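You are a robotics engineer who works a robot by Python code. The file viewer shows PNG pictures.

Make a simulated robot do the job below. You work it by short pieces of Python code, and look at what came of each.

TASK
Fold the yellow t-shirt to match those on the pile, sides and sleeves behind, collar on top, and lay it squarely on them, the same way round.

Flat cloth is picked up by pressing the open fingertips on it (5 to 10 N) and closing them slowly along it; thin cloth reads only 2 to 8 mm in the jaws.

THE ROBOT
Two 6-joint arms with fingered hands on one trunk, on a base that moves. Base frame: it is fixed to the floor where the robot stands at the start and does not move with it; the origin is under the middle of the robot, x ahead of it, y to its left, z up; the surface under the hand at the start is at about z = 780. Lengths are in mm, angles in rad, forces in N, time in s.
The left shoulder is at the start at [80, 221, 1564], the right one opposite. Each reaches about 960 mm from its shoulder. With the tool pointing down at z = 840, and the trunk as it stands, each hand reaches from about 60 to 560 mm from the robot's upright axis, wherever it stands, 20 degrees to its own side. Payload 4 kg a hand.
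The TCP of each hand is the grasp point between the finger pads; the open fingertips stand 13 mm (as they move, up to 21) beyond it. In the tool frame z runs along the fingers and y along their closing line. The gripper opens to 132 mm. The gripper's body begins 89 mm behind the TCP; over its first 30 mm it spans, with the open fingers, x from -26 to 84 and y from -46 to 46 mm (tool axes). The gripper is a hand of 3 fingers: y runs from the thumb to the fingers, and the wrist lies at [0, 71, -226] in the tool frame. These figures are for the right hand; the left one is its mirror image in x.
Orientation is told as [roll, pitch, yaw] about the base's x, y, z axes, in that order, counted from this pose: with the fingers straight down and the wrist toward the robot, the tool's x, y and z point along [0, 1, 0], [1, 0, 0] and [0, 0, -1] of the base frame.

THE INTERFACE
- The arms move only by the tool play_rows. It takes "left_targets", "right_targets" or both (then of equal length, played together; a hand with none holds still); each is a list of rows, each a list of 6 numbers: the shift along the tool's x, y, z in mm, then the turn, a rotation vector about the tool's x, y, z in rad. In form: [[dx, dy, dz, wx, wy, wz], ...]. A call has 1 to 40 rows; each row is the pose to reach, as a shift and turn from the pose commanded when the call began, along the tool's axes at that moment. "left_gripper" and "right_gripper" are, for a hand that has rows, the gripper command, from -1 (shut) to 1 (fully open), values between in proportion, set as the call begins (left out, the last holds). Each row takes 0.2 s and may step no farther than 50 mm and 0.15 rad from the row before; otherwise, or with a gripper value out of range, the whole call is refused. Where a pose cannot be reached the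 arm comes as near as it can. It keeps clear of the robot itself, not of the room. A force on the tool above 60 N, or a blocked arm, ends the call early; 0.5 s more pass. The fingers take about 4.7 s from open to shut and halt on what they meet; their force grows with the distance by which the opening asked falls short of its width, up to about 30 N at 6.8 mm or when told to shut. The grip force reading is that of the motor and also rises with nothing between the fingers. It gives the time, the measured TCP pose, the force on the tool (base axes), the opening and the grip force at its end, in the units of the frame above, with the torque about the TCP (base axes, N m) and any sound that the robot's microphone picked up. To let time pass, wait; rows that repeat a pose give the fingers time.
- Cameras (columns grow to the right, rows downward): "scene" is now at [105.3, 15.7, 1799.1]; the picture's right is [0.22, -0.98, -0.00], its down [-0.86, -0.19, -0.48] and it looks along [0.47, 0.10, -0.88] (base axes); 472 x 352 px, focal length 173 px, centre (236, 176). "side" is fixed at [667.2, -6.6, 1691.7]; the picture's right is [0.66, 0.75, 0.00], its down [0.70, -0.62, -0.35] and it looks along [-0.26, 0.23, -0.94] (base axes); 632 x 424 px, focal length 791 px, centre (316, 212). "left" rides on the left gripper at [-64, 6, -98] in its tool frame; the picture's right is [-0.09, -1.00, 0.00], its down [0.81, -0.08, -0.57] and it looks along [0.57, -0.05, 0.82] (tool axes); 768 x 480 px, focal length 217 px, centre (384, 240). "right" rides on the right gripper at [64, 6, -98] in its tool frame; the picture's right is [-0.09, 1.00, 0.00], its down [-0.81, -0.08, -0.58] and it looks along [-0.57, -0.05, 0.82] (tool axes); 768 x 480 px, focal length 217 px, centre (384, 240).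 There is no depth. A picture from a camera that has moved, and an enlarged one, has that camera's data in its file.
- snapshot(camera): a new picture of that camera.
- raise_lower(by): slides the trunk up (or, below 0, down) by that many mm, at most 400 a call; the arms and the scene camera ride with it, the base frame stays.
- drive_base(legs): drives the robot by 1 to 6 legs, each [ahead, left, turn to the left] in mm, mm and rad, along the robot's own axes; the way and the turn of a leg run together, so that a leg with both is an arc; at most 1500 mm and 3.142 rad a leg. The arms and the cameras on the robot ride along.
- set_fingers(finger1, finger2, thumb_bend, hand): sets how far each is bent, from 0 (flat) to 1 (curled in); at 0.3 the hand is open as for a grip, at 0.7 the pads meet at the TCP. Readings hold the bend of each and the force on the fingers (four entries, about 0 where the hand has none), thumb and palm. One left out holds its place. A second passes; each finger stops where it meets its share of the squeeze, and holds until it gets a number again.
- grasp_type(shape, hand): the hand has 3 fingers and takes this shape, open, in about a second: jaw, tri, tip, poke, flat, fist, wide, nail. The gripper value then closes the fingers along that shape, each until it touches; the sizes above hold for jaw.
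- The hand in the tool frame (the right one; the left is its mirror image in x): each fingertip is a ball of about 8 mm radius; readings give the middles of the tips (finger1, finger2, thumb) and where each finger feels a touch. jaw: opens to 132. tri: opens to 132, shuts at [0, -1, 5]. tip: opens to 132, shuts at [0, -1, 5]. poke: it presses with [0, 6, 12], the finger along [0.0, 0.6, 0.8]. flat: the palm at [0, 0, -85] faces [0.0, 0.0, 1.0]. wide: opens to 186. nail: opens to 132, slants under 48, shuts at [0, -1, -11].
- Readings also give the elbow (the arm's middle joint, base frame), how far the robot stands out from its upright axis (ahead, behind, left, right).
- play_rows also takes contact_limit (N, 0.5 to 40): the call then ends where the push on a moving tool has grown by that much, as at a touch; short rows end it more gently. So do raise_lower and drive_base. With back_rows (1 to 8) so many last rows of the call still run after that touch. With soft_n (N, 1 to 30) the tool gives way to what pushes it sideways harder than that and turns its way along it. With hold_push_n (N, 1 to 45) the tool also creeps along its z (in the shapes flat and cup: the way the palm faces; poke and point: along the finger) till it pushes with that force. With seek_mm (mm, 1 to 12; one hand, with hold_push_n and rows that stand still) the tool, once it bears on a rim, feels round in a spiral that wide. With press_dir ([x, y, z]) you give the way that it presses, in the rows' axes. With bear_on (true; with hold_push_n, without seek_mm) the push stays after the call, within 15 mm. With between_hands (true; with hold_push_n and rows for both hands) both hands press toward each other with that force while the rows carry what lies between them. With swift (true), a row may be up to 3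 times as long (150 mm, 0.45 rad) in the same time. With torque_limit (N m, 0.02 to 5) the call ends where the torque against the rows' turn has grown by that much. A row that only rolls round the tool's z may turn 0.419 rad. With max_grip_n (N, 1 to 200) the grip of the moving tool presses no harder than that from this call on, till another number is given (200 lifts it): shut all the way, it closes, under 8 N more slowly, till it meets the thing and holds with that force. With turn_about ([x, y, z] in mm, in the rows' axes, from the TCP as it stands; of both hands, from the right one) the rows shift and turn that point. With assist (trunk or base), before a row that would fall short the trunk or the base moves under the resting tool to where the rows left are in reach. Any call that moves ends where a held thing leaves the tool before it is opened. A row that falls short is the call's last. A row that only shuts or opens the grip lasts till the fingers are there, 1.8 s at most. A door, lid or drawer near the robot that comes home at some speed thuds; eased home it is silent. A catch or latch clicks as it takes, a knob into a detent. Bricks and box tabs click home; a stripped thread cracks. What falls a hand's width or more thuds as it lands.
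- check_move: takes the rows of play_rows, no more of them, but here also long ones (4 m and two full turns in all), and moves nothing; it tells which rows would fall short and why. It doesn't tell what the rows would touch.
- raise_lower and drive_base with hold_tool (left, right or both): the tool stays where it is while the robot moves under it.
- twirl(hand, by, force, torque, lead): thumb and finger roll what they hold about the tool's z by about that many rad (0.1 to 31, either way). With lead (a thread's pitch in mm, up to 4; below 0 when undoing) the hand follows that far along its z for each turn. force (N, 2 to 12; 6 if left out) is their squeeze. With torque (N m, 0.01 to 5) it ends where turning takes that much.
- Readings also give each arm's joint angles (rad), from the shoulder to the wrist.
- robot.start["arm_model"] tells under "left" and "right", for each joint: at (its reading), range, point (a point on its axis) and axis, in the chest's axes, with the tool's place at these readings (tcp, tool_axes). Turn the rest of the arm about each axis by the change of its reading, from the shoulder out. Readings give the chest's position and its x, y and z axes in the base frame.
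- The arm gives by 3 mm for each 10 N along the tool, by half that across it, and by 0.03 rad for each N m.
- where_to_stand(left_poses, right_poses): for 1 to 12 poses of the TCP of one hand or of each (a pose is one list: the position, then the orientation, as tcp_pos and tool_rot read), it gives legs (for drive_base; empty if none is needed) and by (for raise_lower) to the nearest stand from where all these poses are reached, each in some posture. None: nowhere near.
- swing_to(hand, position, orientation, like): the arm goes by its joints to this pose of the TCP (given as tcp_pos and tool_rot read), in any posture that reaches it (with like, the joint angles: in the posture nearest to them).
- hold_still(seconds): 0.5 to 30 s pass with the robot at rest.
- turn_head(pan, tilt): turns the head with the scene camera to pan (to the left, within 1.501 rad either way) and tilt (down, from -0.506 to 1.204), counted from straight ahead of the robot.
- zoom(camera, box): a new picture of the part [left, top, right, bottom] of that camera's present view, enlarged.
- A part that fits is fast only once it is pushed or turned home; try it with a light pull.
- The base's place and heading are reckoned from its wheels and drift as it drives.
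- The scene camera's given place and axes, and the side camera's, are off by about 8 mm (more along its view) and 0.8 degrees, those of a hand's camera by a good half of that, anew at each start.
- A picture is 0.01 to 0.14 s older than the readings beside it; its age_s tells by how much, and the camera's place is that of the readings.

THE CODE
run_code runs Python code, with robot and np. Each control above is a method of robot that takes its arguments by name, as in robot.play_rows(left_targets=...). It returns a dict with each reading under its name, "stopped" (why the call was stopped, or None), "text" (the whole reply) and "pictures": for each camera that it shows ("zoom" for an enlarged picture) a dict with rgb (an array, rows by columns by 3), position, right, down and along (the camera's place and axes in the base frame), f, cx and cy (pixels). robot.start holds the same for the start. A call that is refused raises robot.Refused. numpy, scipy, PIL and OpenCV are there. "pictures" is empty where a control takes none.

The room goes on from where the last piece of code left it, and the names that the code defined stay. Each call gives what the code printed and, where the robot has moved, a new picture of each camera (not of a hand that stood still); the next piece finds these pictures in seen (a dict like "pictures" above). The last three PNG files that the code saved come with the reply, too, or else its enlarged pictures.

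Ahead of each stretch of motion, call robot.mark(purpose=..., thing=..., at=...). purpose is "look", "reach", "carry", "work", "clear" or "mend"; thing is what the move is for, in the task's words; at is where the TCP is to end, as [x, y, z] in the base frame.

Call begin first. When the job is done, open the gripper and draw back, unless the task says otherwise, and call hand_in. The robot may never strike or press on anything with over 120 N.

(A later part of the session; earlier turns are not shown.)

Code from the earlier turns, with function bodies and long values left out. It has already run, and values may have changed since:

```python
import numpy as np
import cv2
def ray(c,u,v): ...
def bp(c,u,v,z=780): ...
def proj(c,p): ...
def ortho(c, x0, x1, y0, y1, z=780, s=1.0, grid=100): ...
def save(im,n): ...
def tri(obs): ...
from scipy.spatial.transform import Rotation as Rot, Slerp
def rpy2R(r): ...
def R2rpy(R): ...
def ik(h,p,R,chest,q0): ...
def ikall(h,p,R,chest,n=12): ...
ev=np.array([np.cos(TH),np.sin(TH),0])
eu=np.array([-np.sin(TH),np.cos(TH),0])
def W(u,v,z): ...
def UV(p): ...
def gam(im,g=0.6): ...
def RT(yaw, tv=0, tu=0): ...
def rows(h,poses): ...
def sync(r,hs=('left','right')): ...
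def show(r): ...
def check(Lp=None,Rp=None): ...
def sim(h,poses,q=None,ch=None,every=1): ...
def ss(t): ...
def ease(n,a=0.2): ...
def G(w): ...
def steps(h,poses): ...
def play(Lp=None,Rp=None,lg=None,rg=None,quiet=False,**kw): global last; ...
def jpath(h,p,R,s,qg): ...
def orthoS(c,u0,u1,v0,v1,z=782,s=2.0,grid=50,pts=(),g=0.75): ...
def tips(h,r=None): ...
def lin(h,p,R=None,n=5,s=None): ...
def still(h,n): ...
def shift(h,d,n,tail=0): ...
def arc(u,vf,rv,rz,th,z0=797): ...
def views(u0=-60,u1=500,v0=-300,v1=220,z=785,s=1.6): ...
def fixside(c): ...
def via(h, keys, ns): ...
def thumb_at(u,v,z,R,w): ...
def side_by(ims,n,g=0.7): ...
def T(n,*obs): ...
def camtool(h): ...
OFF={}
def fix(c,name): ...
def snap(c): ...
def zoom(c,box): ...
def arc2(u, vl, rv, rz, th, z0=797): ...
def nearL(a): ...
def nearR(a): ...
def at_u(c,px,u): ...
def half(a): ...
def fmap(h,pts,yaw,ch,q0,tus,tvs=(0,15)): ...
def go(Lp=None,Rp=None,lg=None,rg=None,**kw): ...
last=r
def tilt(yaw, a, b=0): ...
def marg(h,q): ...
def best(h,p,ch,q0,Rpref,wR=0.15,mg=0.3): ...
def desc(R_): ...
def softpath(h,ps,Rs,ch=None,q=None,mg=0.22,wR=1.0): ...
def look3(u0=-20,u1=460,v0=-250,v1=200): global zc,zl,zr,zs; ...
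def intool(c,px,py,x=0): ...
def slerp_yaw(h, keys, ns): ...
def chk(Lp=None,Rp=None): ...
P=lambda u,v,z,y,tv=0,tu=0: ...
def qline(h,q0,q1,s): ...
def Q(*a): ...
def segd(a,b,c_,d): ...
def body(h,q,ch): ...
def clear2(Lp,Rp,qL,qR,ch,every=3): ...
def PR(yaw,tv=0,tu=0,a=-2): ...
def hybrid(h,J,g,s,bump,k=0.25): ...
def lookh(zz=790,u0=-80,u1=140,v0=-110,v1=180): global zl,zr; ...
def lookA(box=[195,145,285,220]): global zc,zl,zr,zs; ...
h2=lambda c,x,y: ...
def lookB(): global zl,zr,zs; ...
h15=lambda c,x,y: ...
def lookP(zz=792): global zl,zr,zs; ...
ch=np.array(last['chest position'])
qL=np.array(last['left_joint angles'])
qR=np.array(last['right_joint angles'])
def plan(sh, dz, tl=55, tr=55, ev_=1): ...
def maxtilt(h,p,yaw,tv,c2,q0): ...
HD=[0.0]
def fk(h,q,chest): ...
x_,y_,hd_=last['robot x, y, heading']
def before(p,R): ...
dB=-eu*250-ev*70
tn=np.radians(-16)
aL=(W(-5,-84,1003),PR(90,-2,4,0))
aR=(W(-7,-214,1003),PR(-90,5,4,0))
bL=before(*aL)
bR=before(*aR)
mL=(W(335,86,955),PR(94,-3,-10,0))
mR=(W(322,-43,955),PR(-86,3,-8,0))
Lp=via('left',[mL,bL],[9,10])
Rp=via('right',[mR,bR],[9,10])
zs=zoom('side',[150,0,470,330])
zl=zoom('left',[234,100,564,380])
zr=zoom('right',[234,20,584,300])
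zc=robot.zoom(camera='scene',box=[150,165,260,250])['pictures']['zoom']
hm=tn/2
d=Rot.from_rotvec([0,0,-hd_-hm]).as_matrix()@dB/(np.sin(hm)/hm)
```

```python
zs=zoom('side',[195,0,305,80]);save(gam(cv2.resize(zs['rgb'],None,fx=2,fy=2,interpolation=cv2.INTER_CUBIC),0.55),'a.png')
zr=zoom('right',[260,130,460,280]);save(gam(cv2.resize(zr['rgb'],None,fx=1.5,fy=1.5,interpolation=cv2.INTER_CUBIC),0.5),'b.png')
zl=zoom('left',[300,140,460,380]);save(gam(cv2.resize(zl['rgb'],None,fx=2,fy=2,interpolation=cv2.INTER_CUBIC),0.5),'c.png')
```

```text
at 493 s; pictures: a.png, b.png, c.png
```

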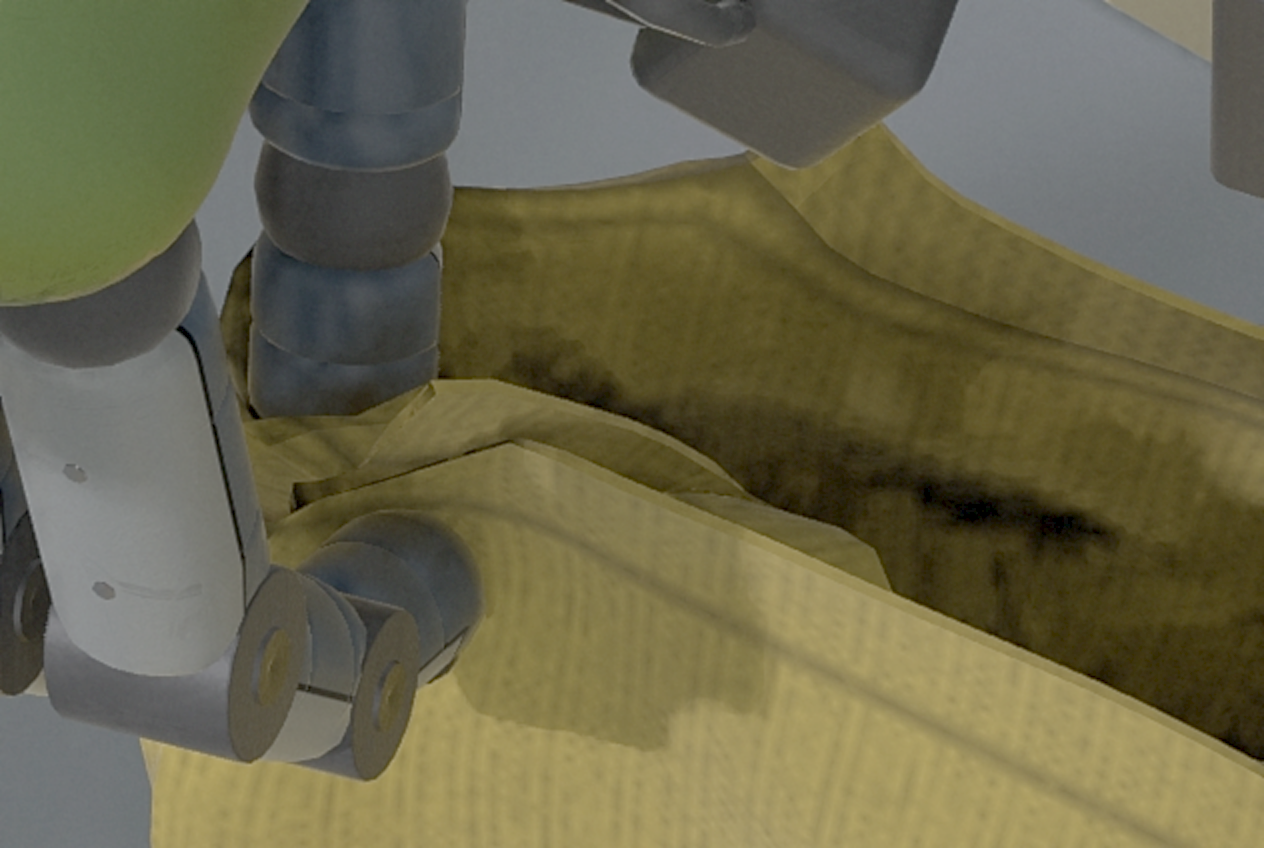

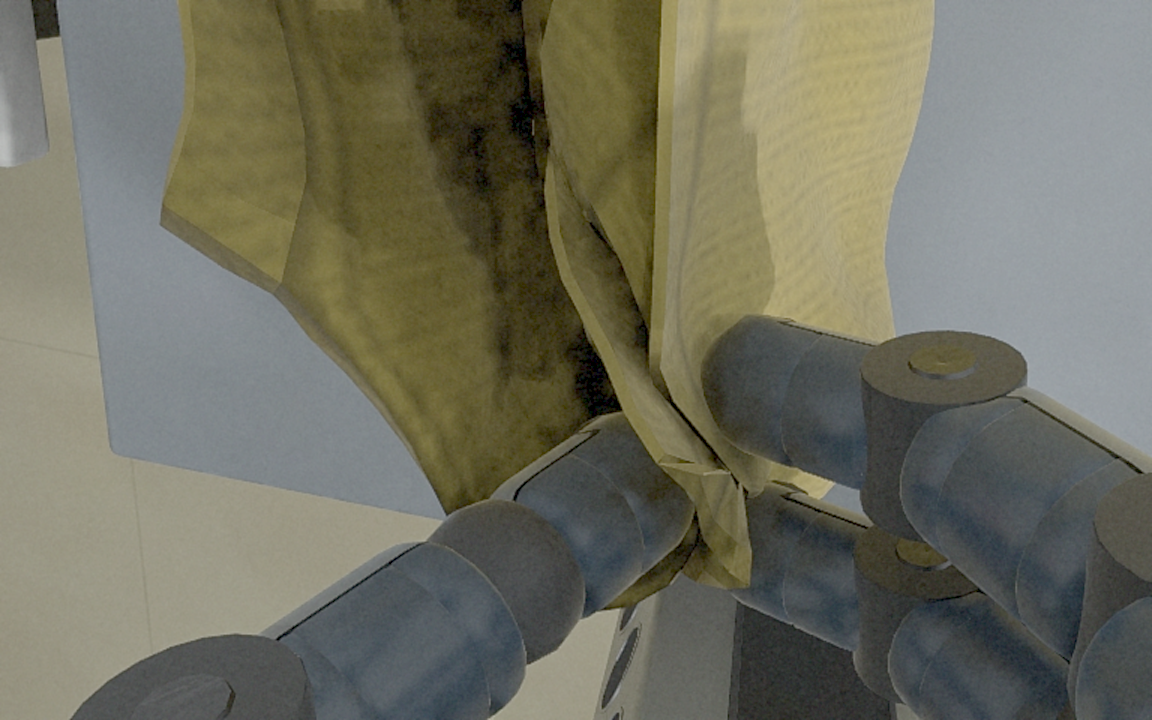

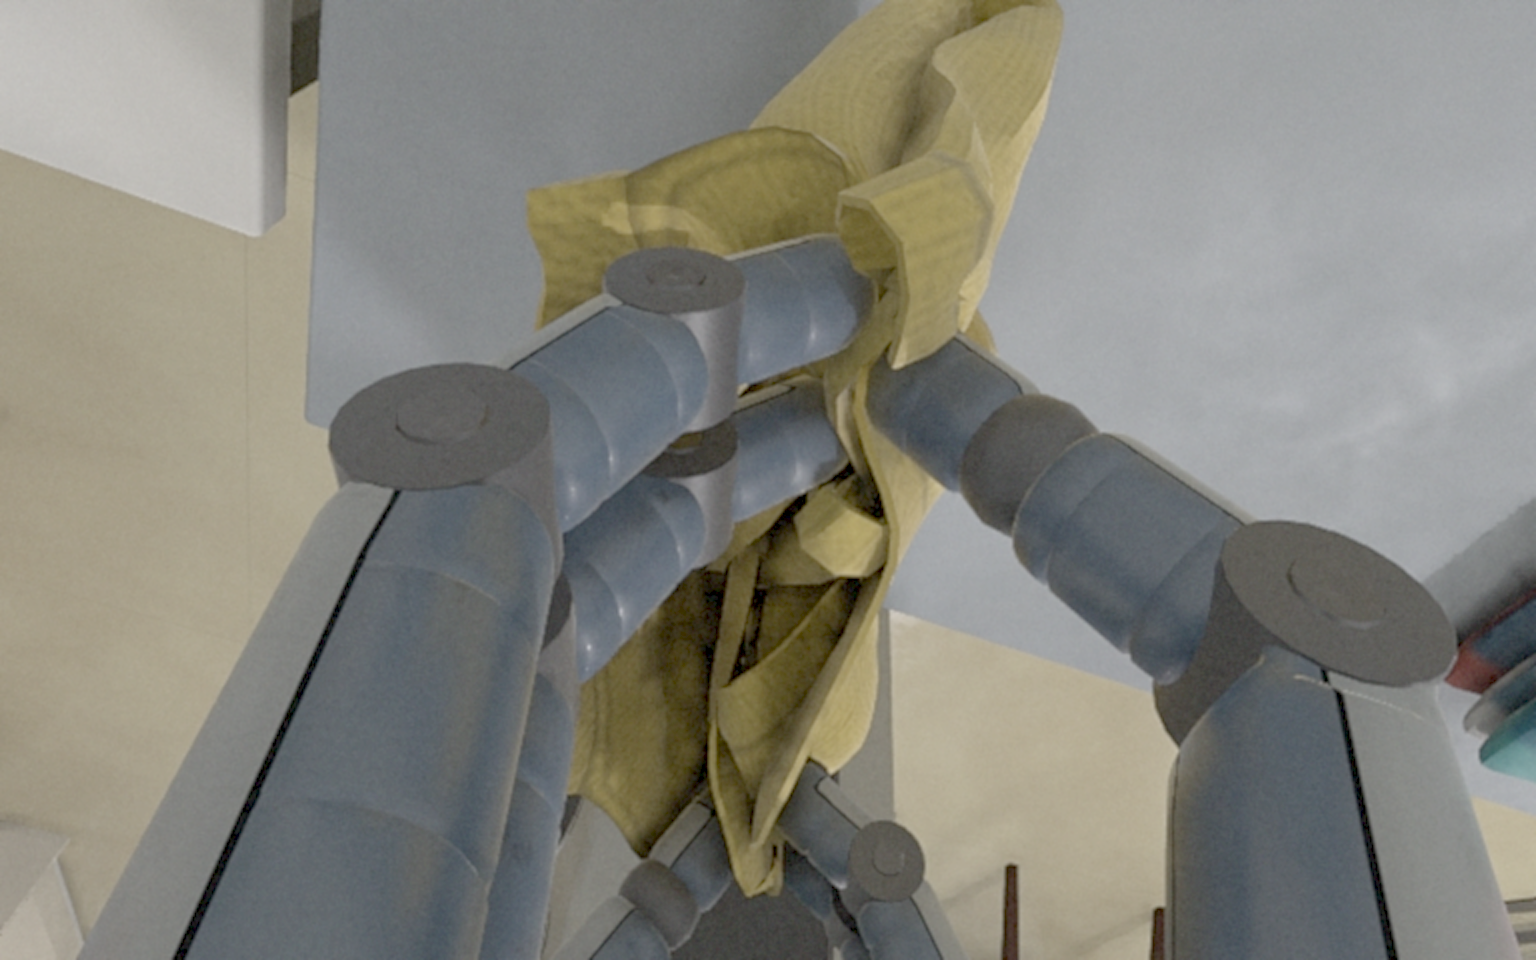

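```python
dB=-eu*238-ev*70
d=Rot.from_rotvec([0,0,-hd_-hm]).as_matrix()@dB/(np.sin(hm)/hm);print(d)
robot.mark(purpose='carry',thing='yellow t-shirt',at=W(7,-214,1000).tolist())
r=robot.drive_base(legs=[[float(d[0]),float(d[1]),float(tn)]]);last=r;sync(r);show(r)
print(r['robot x, y, heading'],r['chest axes'])
HD[0]=r['robot x, y, heading'][2]
zl=zoom('left',[234,60,684,400]);zr=zoom('right',[234,0,684,340])
save(gam(cv2.resize(zl['rgb'],None,fx=2,fy=2,interpolation=cv2.INTER_CUBIC),0.6),'a.png');save(gam(cv2.resize(zr['rgb'],None,fx=2,fy=2,interpolation=cv2.INTER_CUBIC),0.6),'b.png')
```

```text
[  24.7  -247.66    0.  ]
t 494.7 stopped None chest [-6.7, -241.5, 1444.1]
left uvz [   9.24  -83.03 1000.  ] rot [  2.2  -4.1 104. ] F [1.6, -0.3, -0.7] w 4.2 gf 11.6 q [0.365, -0.086, 0.0, 2.264, 0.689, -1.991, 2.1]
   tips [[-12.2, 0.6, 4.2], [12.5, -0.9, 3.7], [0.0, -15.9, 2.6]] ff [0.0, 0.0, 0.0, 0.0, 0.1, 0.0]
right uvz [   7.56 -214.98  999.1 ] rot [  5.    4.1 -75.5] F [0.1, -0.2, -0.8] w 3.0 gf 12.4 q [-1.002, 0.161, 0.0, 1.936, 0.634, -1.606, 2.194]
   tips [[11.4, 9.5, 4.9], [-11.5, 9.0, 4.1], [0.6, -7.6, 3.3]] ff [0.0, 0.1, 0.0, 0.0, 0.0, 0.0]
[-11.1, -247.5, -0.281] [[0.9602, -0.2793, -0.0012], [0.2793, 0.9602, -0.0038], [0.0022, 0.0034, 1.0]]
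at 496 s; pictures: scene, right, left, side, a.png, b.png
```

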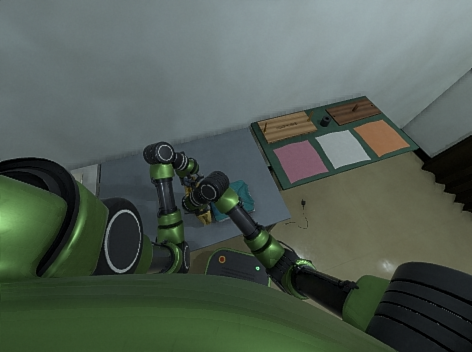

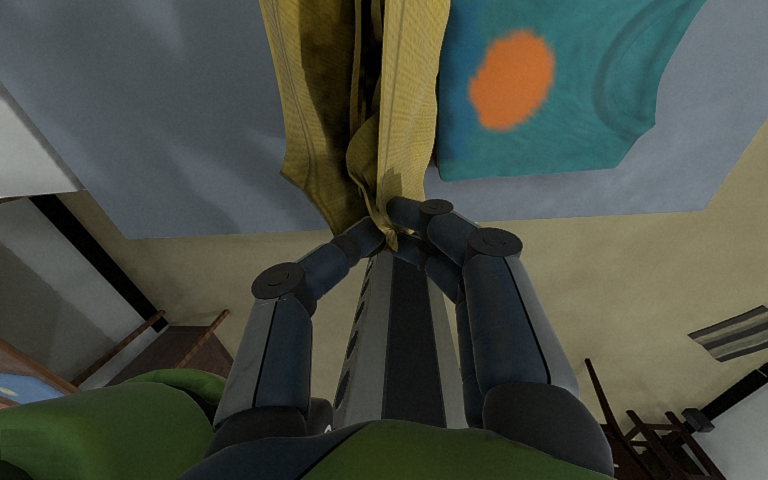

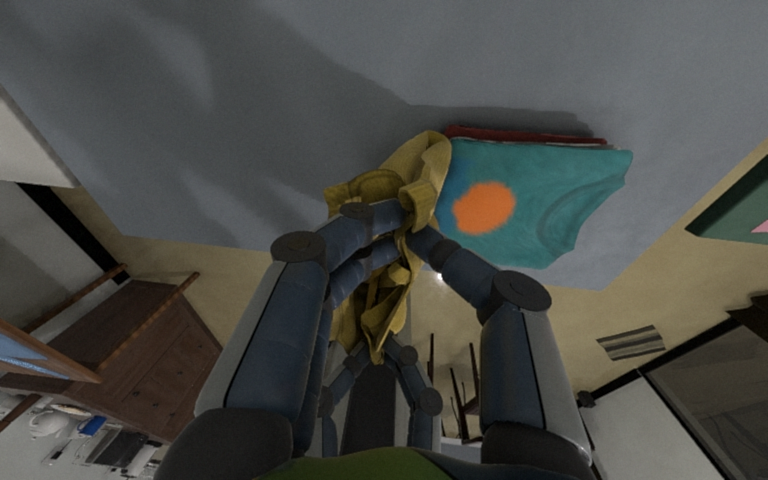

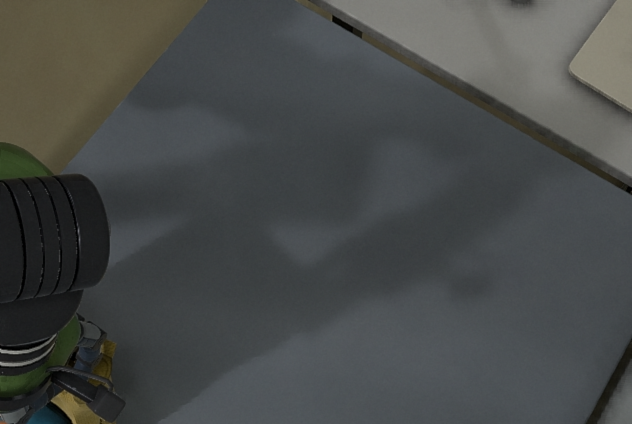

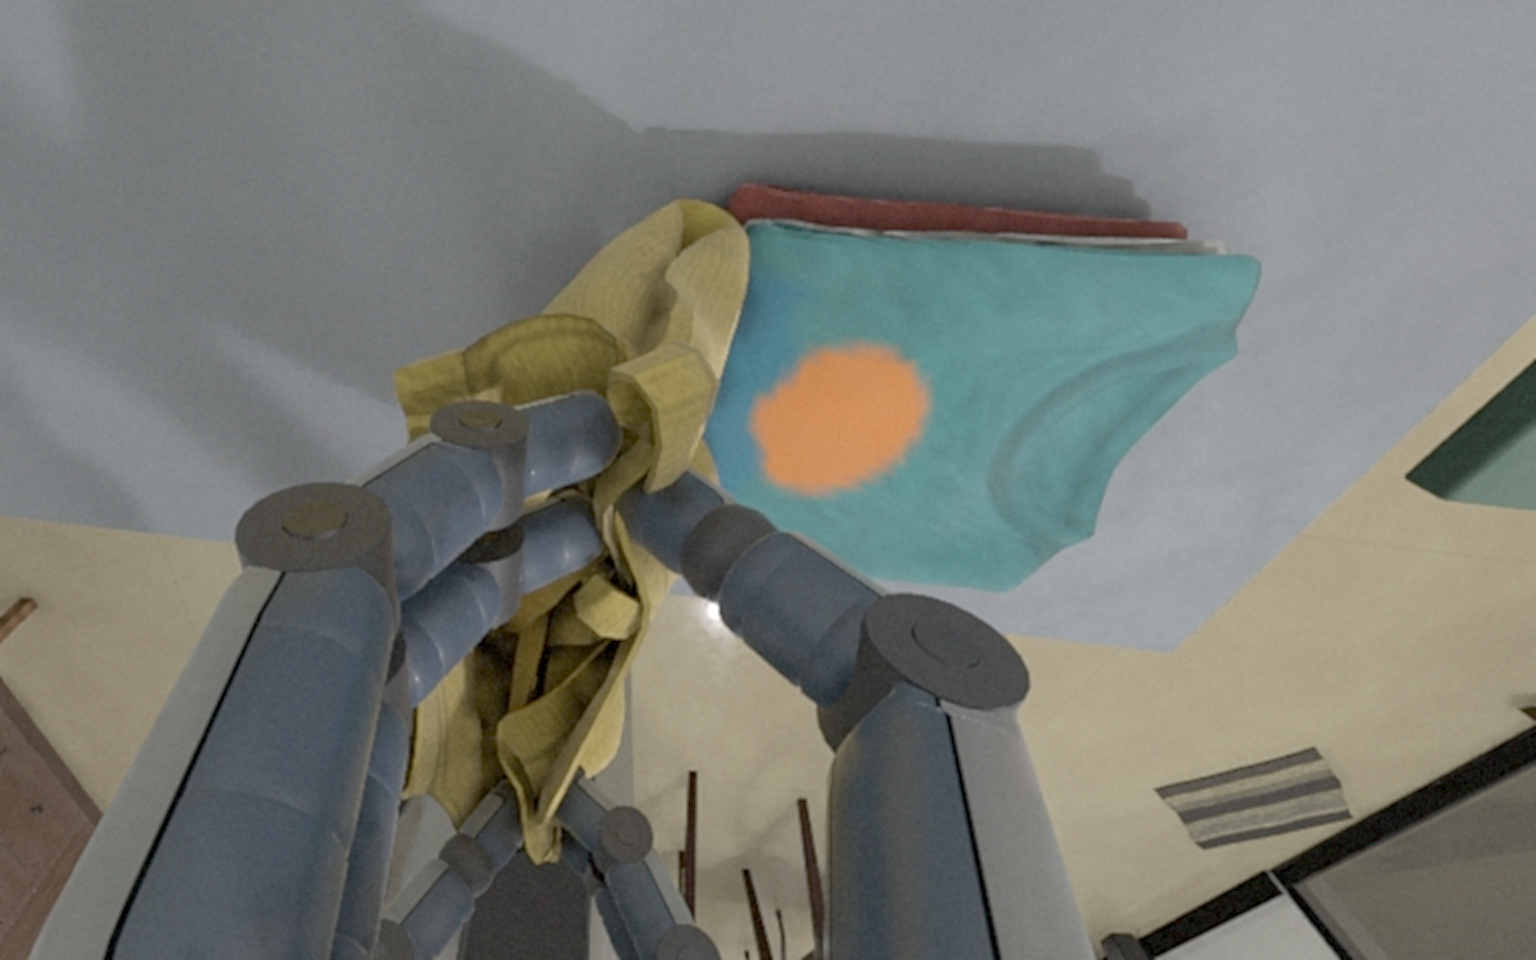

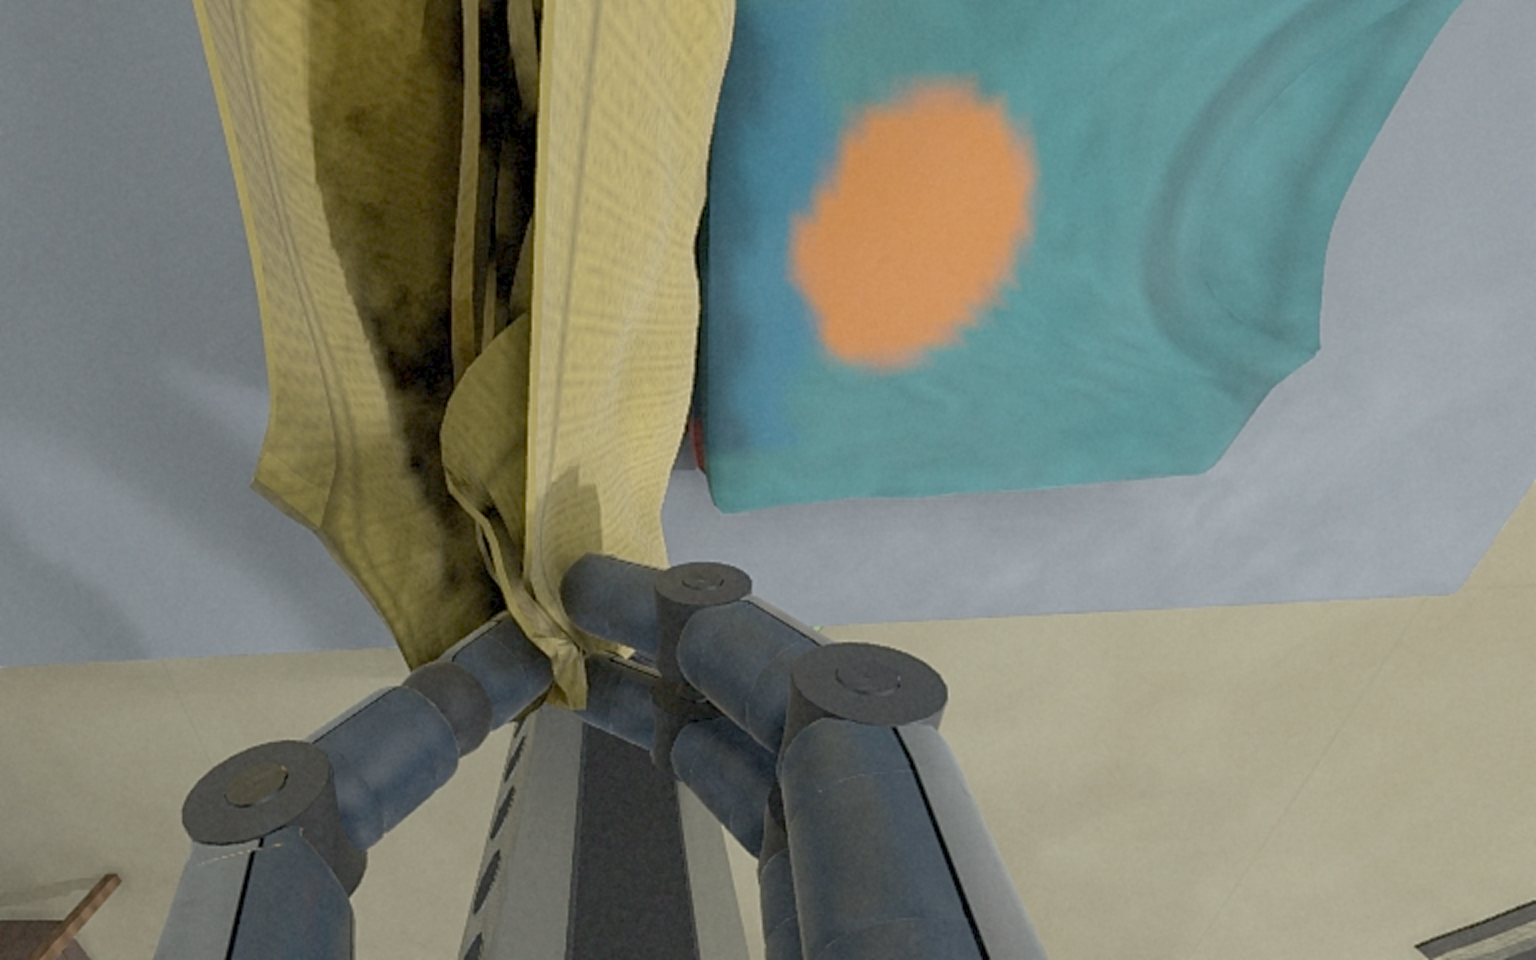

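```python
T('near neck',h2(zl,1092,535),h2(zr,1318,350))
T('near shoulder',h2(zl,1012,588),h2(zr,1208,472))
for n_,c_,px in[('far shoulder',zl,(1258,260)),('far neck',zl,(1237,350)),('far fold',zl,(752,224)),('near fold',zr,(722,512)),('near shoulder',zr,(1208,472)),('pouch far bottom',zl,(700,200))]:
    print(n_,[UV(bp(c_,px[0]/2,px[1]/2,z)).round(0).tolist() for z in (822,830)])
print('red far',UV(bp(zl,750/2,184/2,790)).round(),UV(bp(zl,1186/2,224/2,790)).round())
zl=zoom('left',[364,90,664,300]);zr=zoom('right',[384,0,744,230])
side_by([orthoS(zl,-300,20,-280,-20,z=828,s=2.4,grid=20),orthoS(zr,-300,20,-280,-20,z=828,s=2.4,grid=20)],'a.png',1)
```

```text
near neck [-260.54 -190.49  838.3 ] [0.7, 0.7]
near shoulder [-241.89 -231.58  838.  ] [0.9, 0.9]
far shoulder [[-258.0, -61.0, 822.0], [-251.0, -59.0, 830.0]]
far neck [[-277.0, -96.0, 822.0], [-269.0, -94.0, 830.0]]
far fold [[-56.0, -68.0, 822.0], [-55.0, -66.0, 830.0]]
near fold [[-56.0, -239.0, 822.0], [-55.0, -237.0, 830.0]]
near shoulder [[-255.0, -236.0, 822.0], [-248.0, -234.0, 830.0]]
pouch far bottom [[-33.0, -61.0, 822.0], [-32.0, -60.0, 830.0]]
red far [-58. -58. 790.] [-249.  -55.  790.]
at 496 s; pictures: a.png
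```

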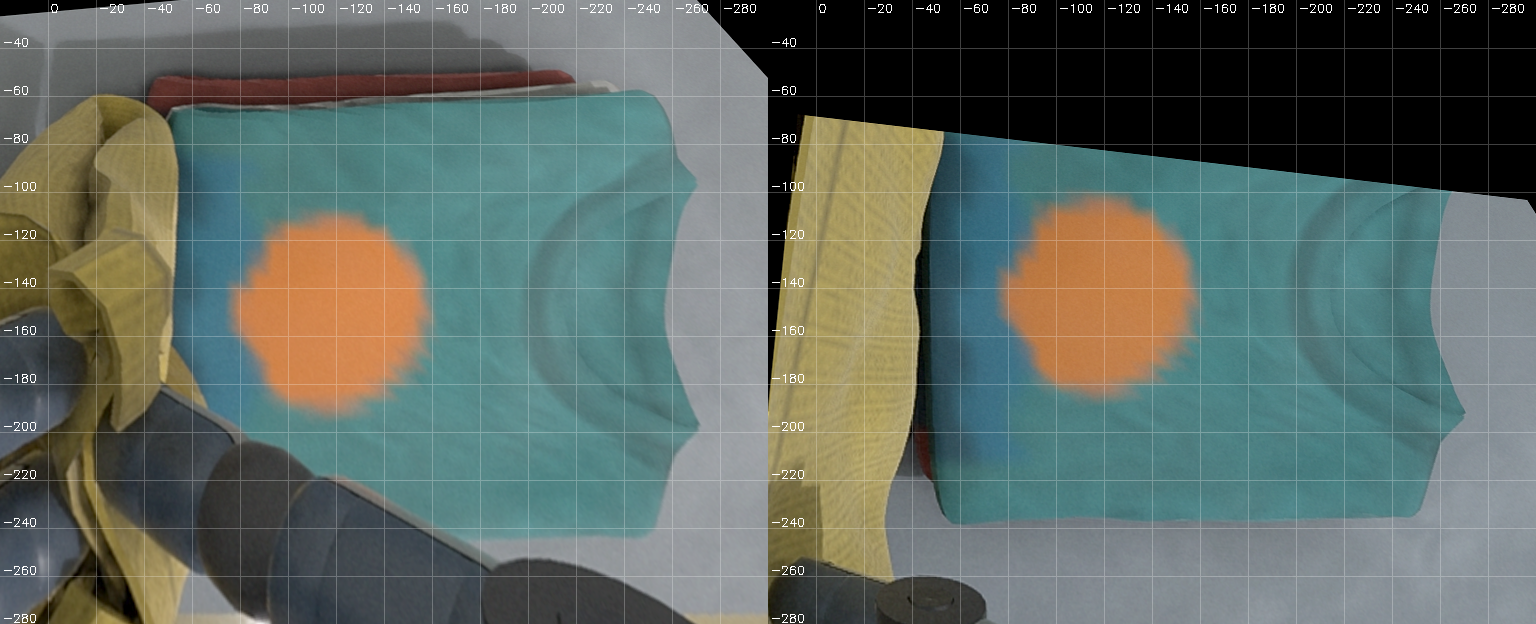

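```python
cl=snap('left');cr=snap('right')
zl=zoom('left',[234,60,684,400]);zr=zoom('right',[284,0,734,340])
a_=zoom('left',[560,250,640,310]);b_=zoom('right',[670,180,750,240])
side_by([a_['rgb'],b_['rgb']],'a.png',0.7)
a2=zoom('left',[90,205,170,265]);b2=zoom('right',[90,205,170,265])
side_by([a2['rgb'],b2['rgb']],'b.png',0.7)
print(OFF)
```

```text
{'left': array([-1.4 ,  3.31, -2.1 ]), 'right': array([ 3.3 ,  1.36, -4.64])}
at 496 s; pictures: a.png, b.png
```

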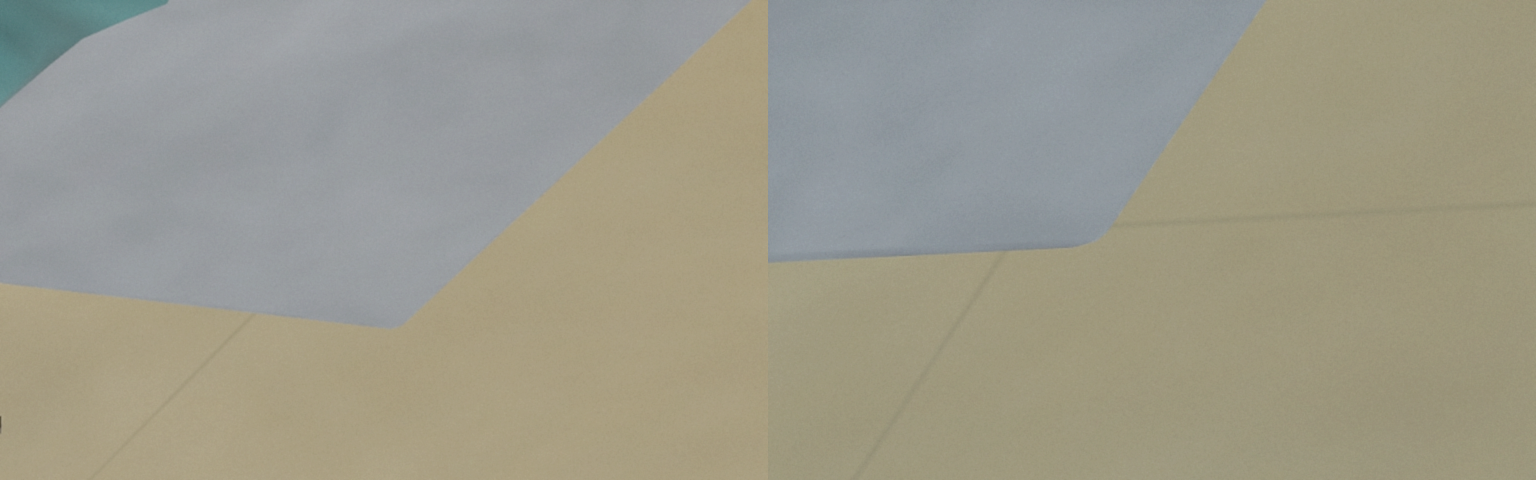

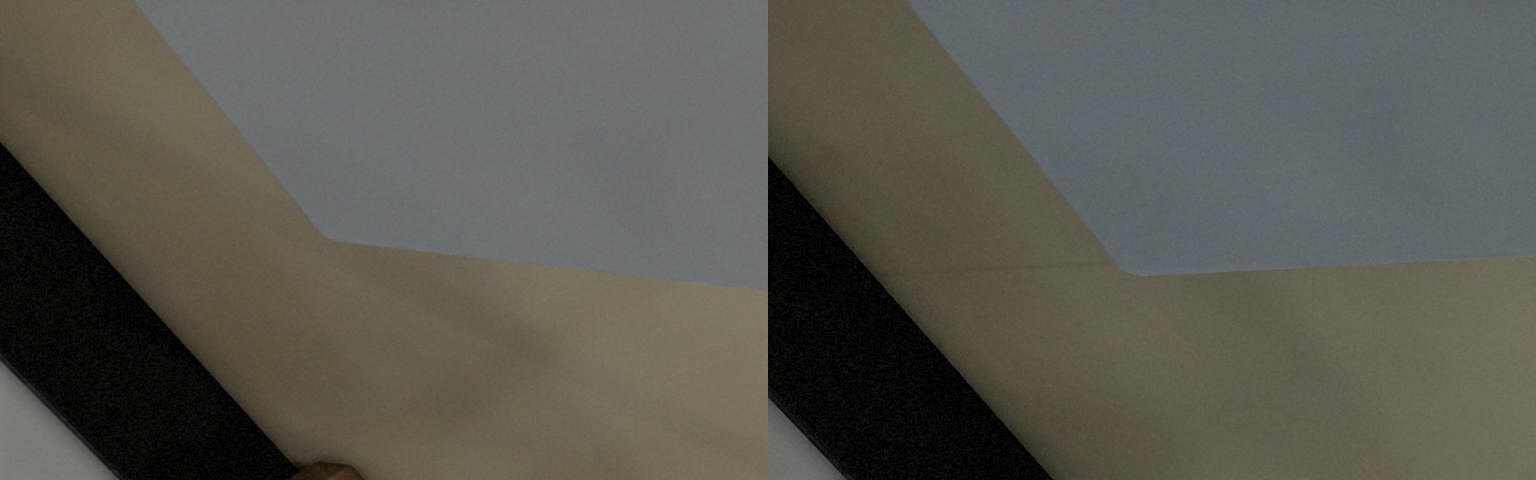

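```python
T('table right corner',(a_,400,328),(b_,1098-768,244))
T('table left corner',(a2,327,239),(b2,1127-768,275))
print(UV(bp(a_,400,328,780)),UV(bp(b_,330,244,780)),UV(bp(a2,327,239,780)),UV(bp(b2,359,275,780)))
```

```text
table right corner [-426.   -316.02  785.6 ] [0.2, 0.2]
table left corner [ 558.1  -328.39  772.2 ] [0.7, 0.7]
[-434.11 -321.47  780.  ] [-432.79 -318.68  780.  ] [ 546.4  -321.55  780.  ] [ 543.46 -324.1   780.  ]
at 496 s; pictures: none, as the robot has not moved
```

```python
ch=np.array(last['chest position']);qL=np.array(last['left_joint angles']);qR=np.array(last['right_joint angles'])
print(np.round(fk('left',qL,ch)[0]-np.array(last['left_tcp_pos']),1),np.round(fk('right',qR,ch)[0]-np.array(last['right_tcp_pos']),1))
ks=[(-45,993,10,8),(-95,981,20,15),(-150,946,35,27),(-192,900,48,38)]
KL=[(W(u+2,-85,z+1),PR(90,-3,a,0)) for u,z,a,b in ks];KR=[(W(u,-216,z),PR(-90,3,b,0)) for u,z,a,b in ks]
Lp=via('left',KL,[6,4,5,6]);Rp=via('right',KR,[6,4,5,6])
Le=[(W(-216,-85,868),PR(90,-3,58,0))];Re=[(W(-220,-216,862),PR(-90,2,45,0))]
print(steps('left',Lp),steps('right',Rp))
clear2(Lp+Le,Rp+Re,qL,qR,ch,4)
chk(Lp+Le,Rp+Re)
```

```text
[-4.   3.5  2.8] [-3.9  2.7  2.1]
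(np.float64(13.716661855487654), 0.055515681014971355) (np.float64(13.716661855487711), 0.04482161686933774)
0 err 0 0 [ 0.34 -0.08  2.24  0.68 -1.98  2.11] [-0.98  0.16  1.93  0.65 -1.61  2.18] clr 15 hand cam dq 0.02 0.02
4 err 0 0 [ 0.18 -0.04  2.2   0.57 -1.94  2.21] [-0.87  0.12  1.96  0.75 -1.66  2.12] clr 12 hand cam dq 0.05 0.04
8 err 0 0 [-0.04  0.05  2.08  0.39 -1.93  2.32] [-0.69  0.06  1.97  0.91 -1.69  1.99] clr 11 hand cam dq 0.06 0.05
12 err 0 0 [-0.23  0.17  1.84  0.18 -1.91  2.41] [-0.48  0.01  1.88  1.11 -1.73  1.79] clr 10 hand cam dq 0.07 0.05
16 err 0 0 [-0.36  0.3   1.52  0.04 -1.86  2.47] [-0.31  0.02  1.69  1.28 -1.8   1.59] clr 10 hand cam dq 0.09 0.06
20 err 0 0 [-0.42  0.41  1.24 -0.04 -1.79  2.51] [-0.22  0.06  1.51  1.35 -1.86  1.45] clr 9 hand cam dq 0.03 0.02
21 err 0 0 [-0.48  0.64  0.69 -0.12 -1.62  2.58] [-0.12  0.15  1.21  1.39 -1.94  1.28] clr 7 hand cam dq 0.55 0.30
worst (np.float64(6.919876788530047), 'hand', 'cam', 21)
every row is in reach
left fingertips at the last pose, as now bent (base frame): [[507.0, -297.0, 865.0], [484.0, -304.0, 866.0], [497.0, -310.0, 853.0]]
right fingertips at the last pose, as now bent (base frame): [[383.0, -339.0, 852.0], [360.0, -345.0, 852.0], [368.0, -332.0, 865.0]]
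at 496 s; pictures: scene, side
```

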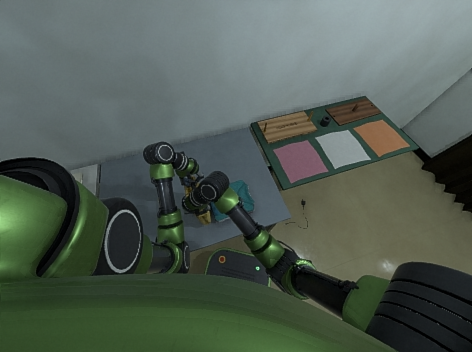

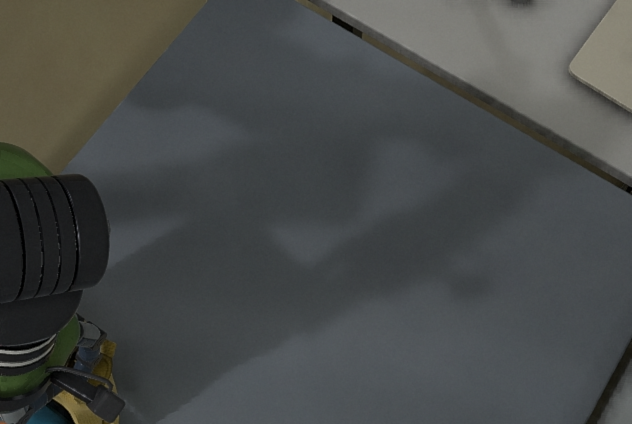

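```python
robot.mark(purpose='carry',thing='yellow t-shirt',at=W(-220,-216,860).tolist())
Lp=via('left',KL[:3],[6,4,6]);Rp=via('right',KR[:3],[6,4,6])
r=go(Lp,Rp)
def lookF(box=[170,165,280,245],lb=[184,60,584,400],rb=[144,0,584,340]):
    global zl,zr,zc,zs
    zl=zoom('left',lb);zr=zoom('right',rb)
    save(gam(cv2.resize(zl['rgb'],None,fx=1.5,fy=1.5,interpolation=cv2.INTER_CUBIC),0.6),'a.png');save(gam(cv2.resize(zr['rgb'],None,fx=1.5,fy=1.5,interpolation=cv2.INTER_CUBIC),0.6),'b.png')
    zc=robot.zoom(camera='scene',box=box)['pictures']['zoom']
    save(gam(cv2.resize(zc['rgb'],None,fx=2,fy=2,interpolation=cv2.INTER_CUBIC),0.7),'c.png')
lookF()
```

```text
t 500.5 stopped None chest [-7.1, -247.4, 1444.1]
left uvz [-150.65  -86.25  947.5 ] rot [  3.5 -35.  102.1] F [0.0, -0.1, -0.7] w 4.2 gf 12.5 q [-0.298, 0.218, 0.0, 1.721, 0.101, -1.904, 2.435]
   tips [[-11.2, -1.5, 4.0], [12.5, -0.9, 3.7], [-0.1, -15.6, 1.9]] ff [0.0, 0.0, 0.1, 0.0, 0.0, 0.0]
right uvz [-152.39 -217.59  945.8 ] rot [  3.5  26.9 -74.4] F [0.9, -0.9, -0.1] w 3.0 gf 12.2 q [-0.407, 0.0, 0.0, 1.815, 1.197, -1.754, 1.702]
   tips [[11.4, 9.5, 4.9], [-12.1, 8.0, 5.1], [0.6, -7.6, 3.3]] ff [0.0, 0.0, 0.0, 0.1, 0.0, 0.1]
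at 501 s; pictures: scene, right, left, side, a.png, b.png, c.png
```

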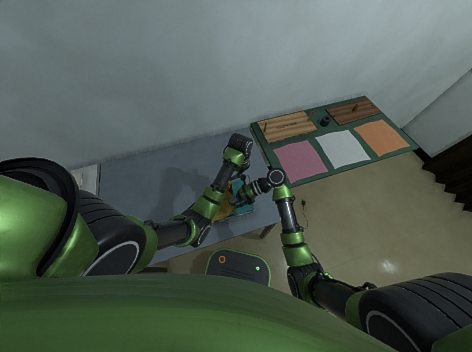

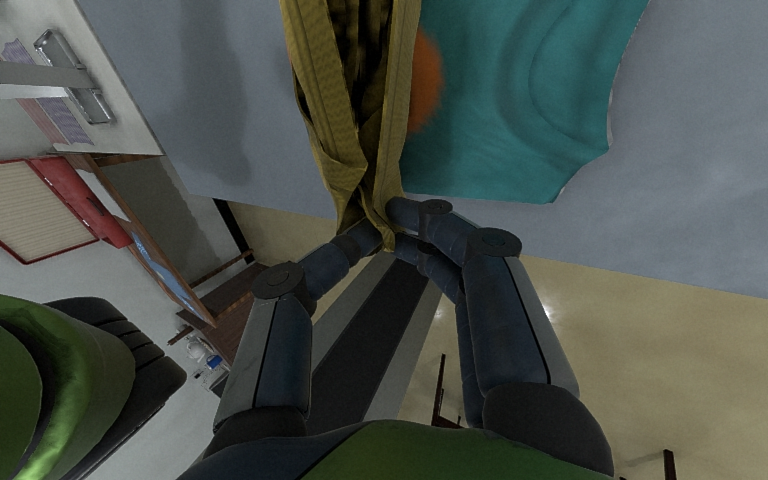

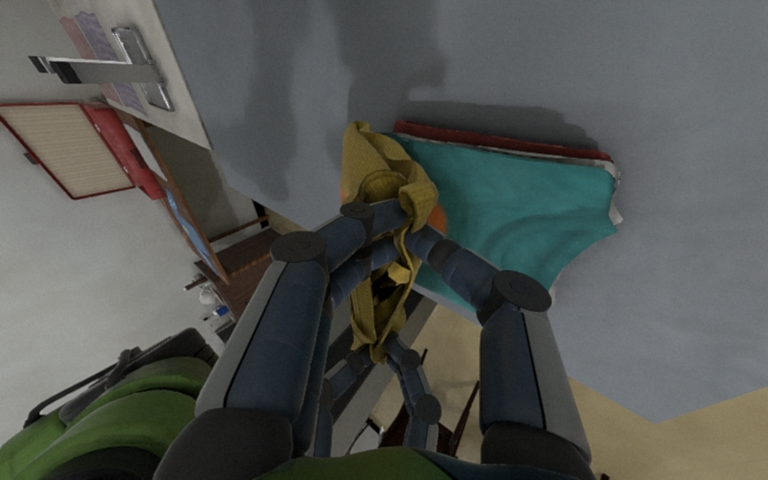

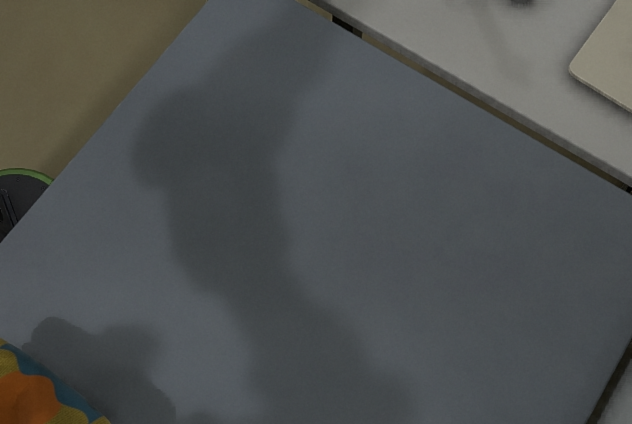

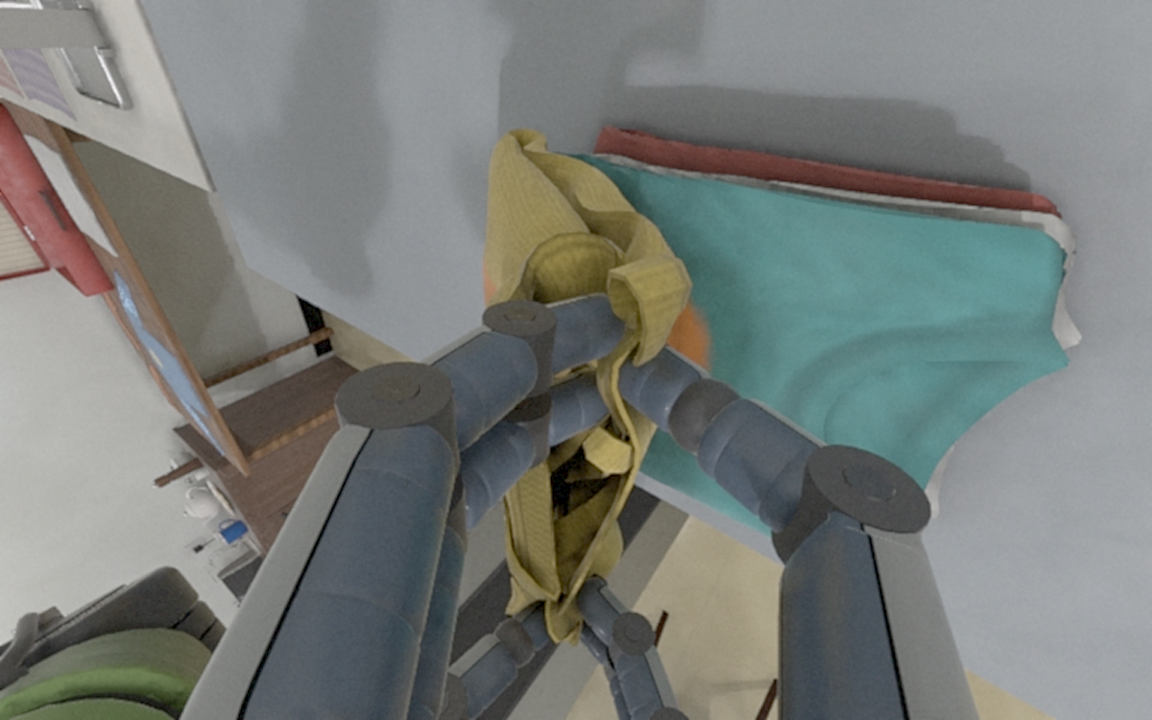

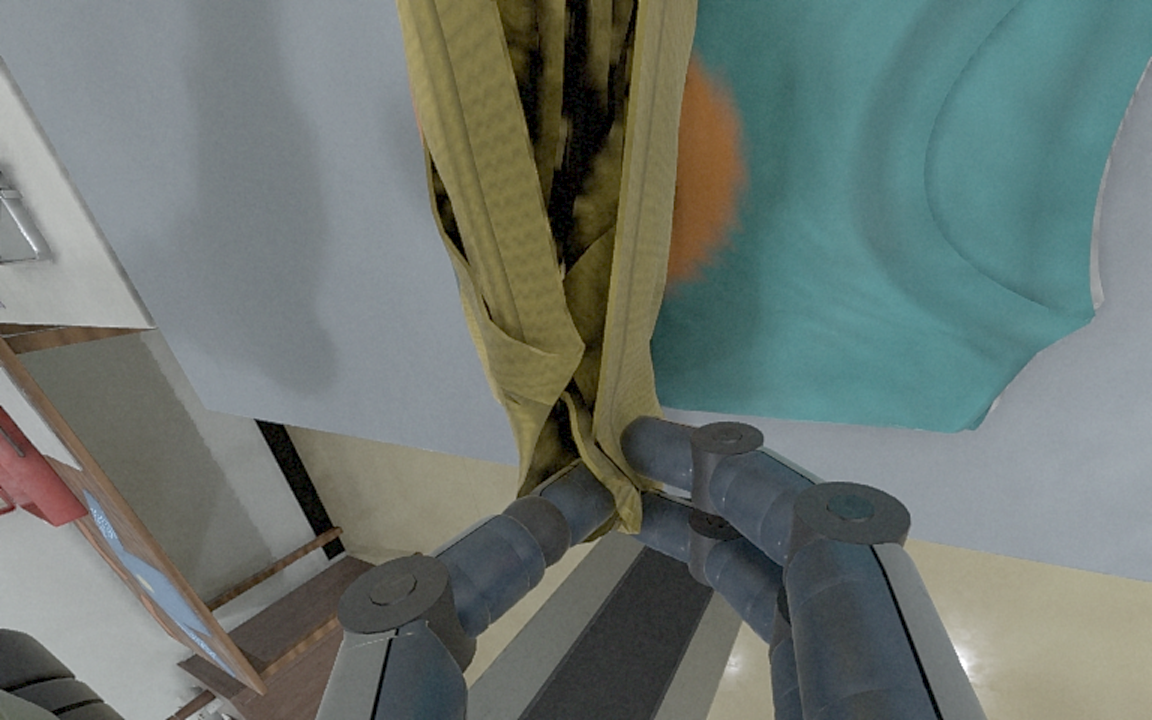

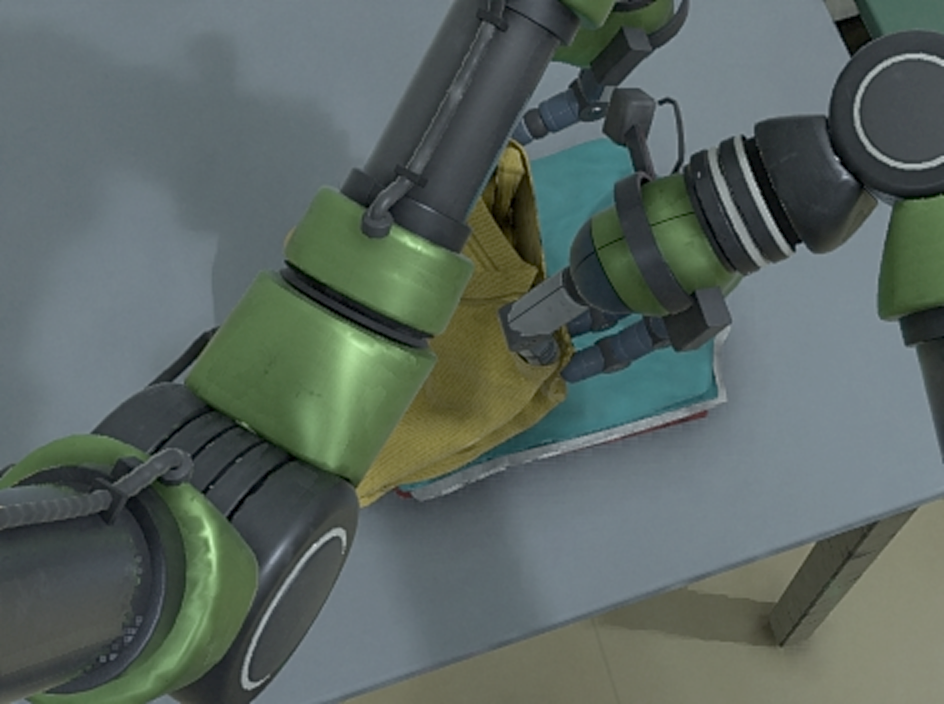

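```python
zl=zoom('left',[324,90,664,320]);zr=zoom('right',[344,0,704,230])
side_by([orthoS(zl,-300,20,-280,-20,z=832,s=2.4,grid=20),orthoS(zr,-300,20,-280,-20,z=832,s=2.4,grid=20)],'a.png',1)
zs=zoom('side',[0,310,150,424]);save(gam(zs['rgb'],0.65),'b.png')
save(orthoS(zs,-120,60,-280,-20,z=830,s=3,grid=20),'c.png')
```

```text
at 501 s; pictures: a.png, b.png, c.png
```

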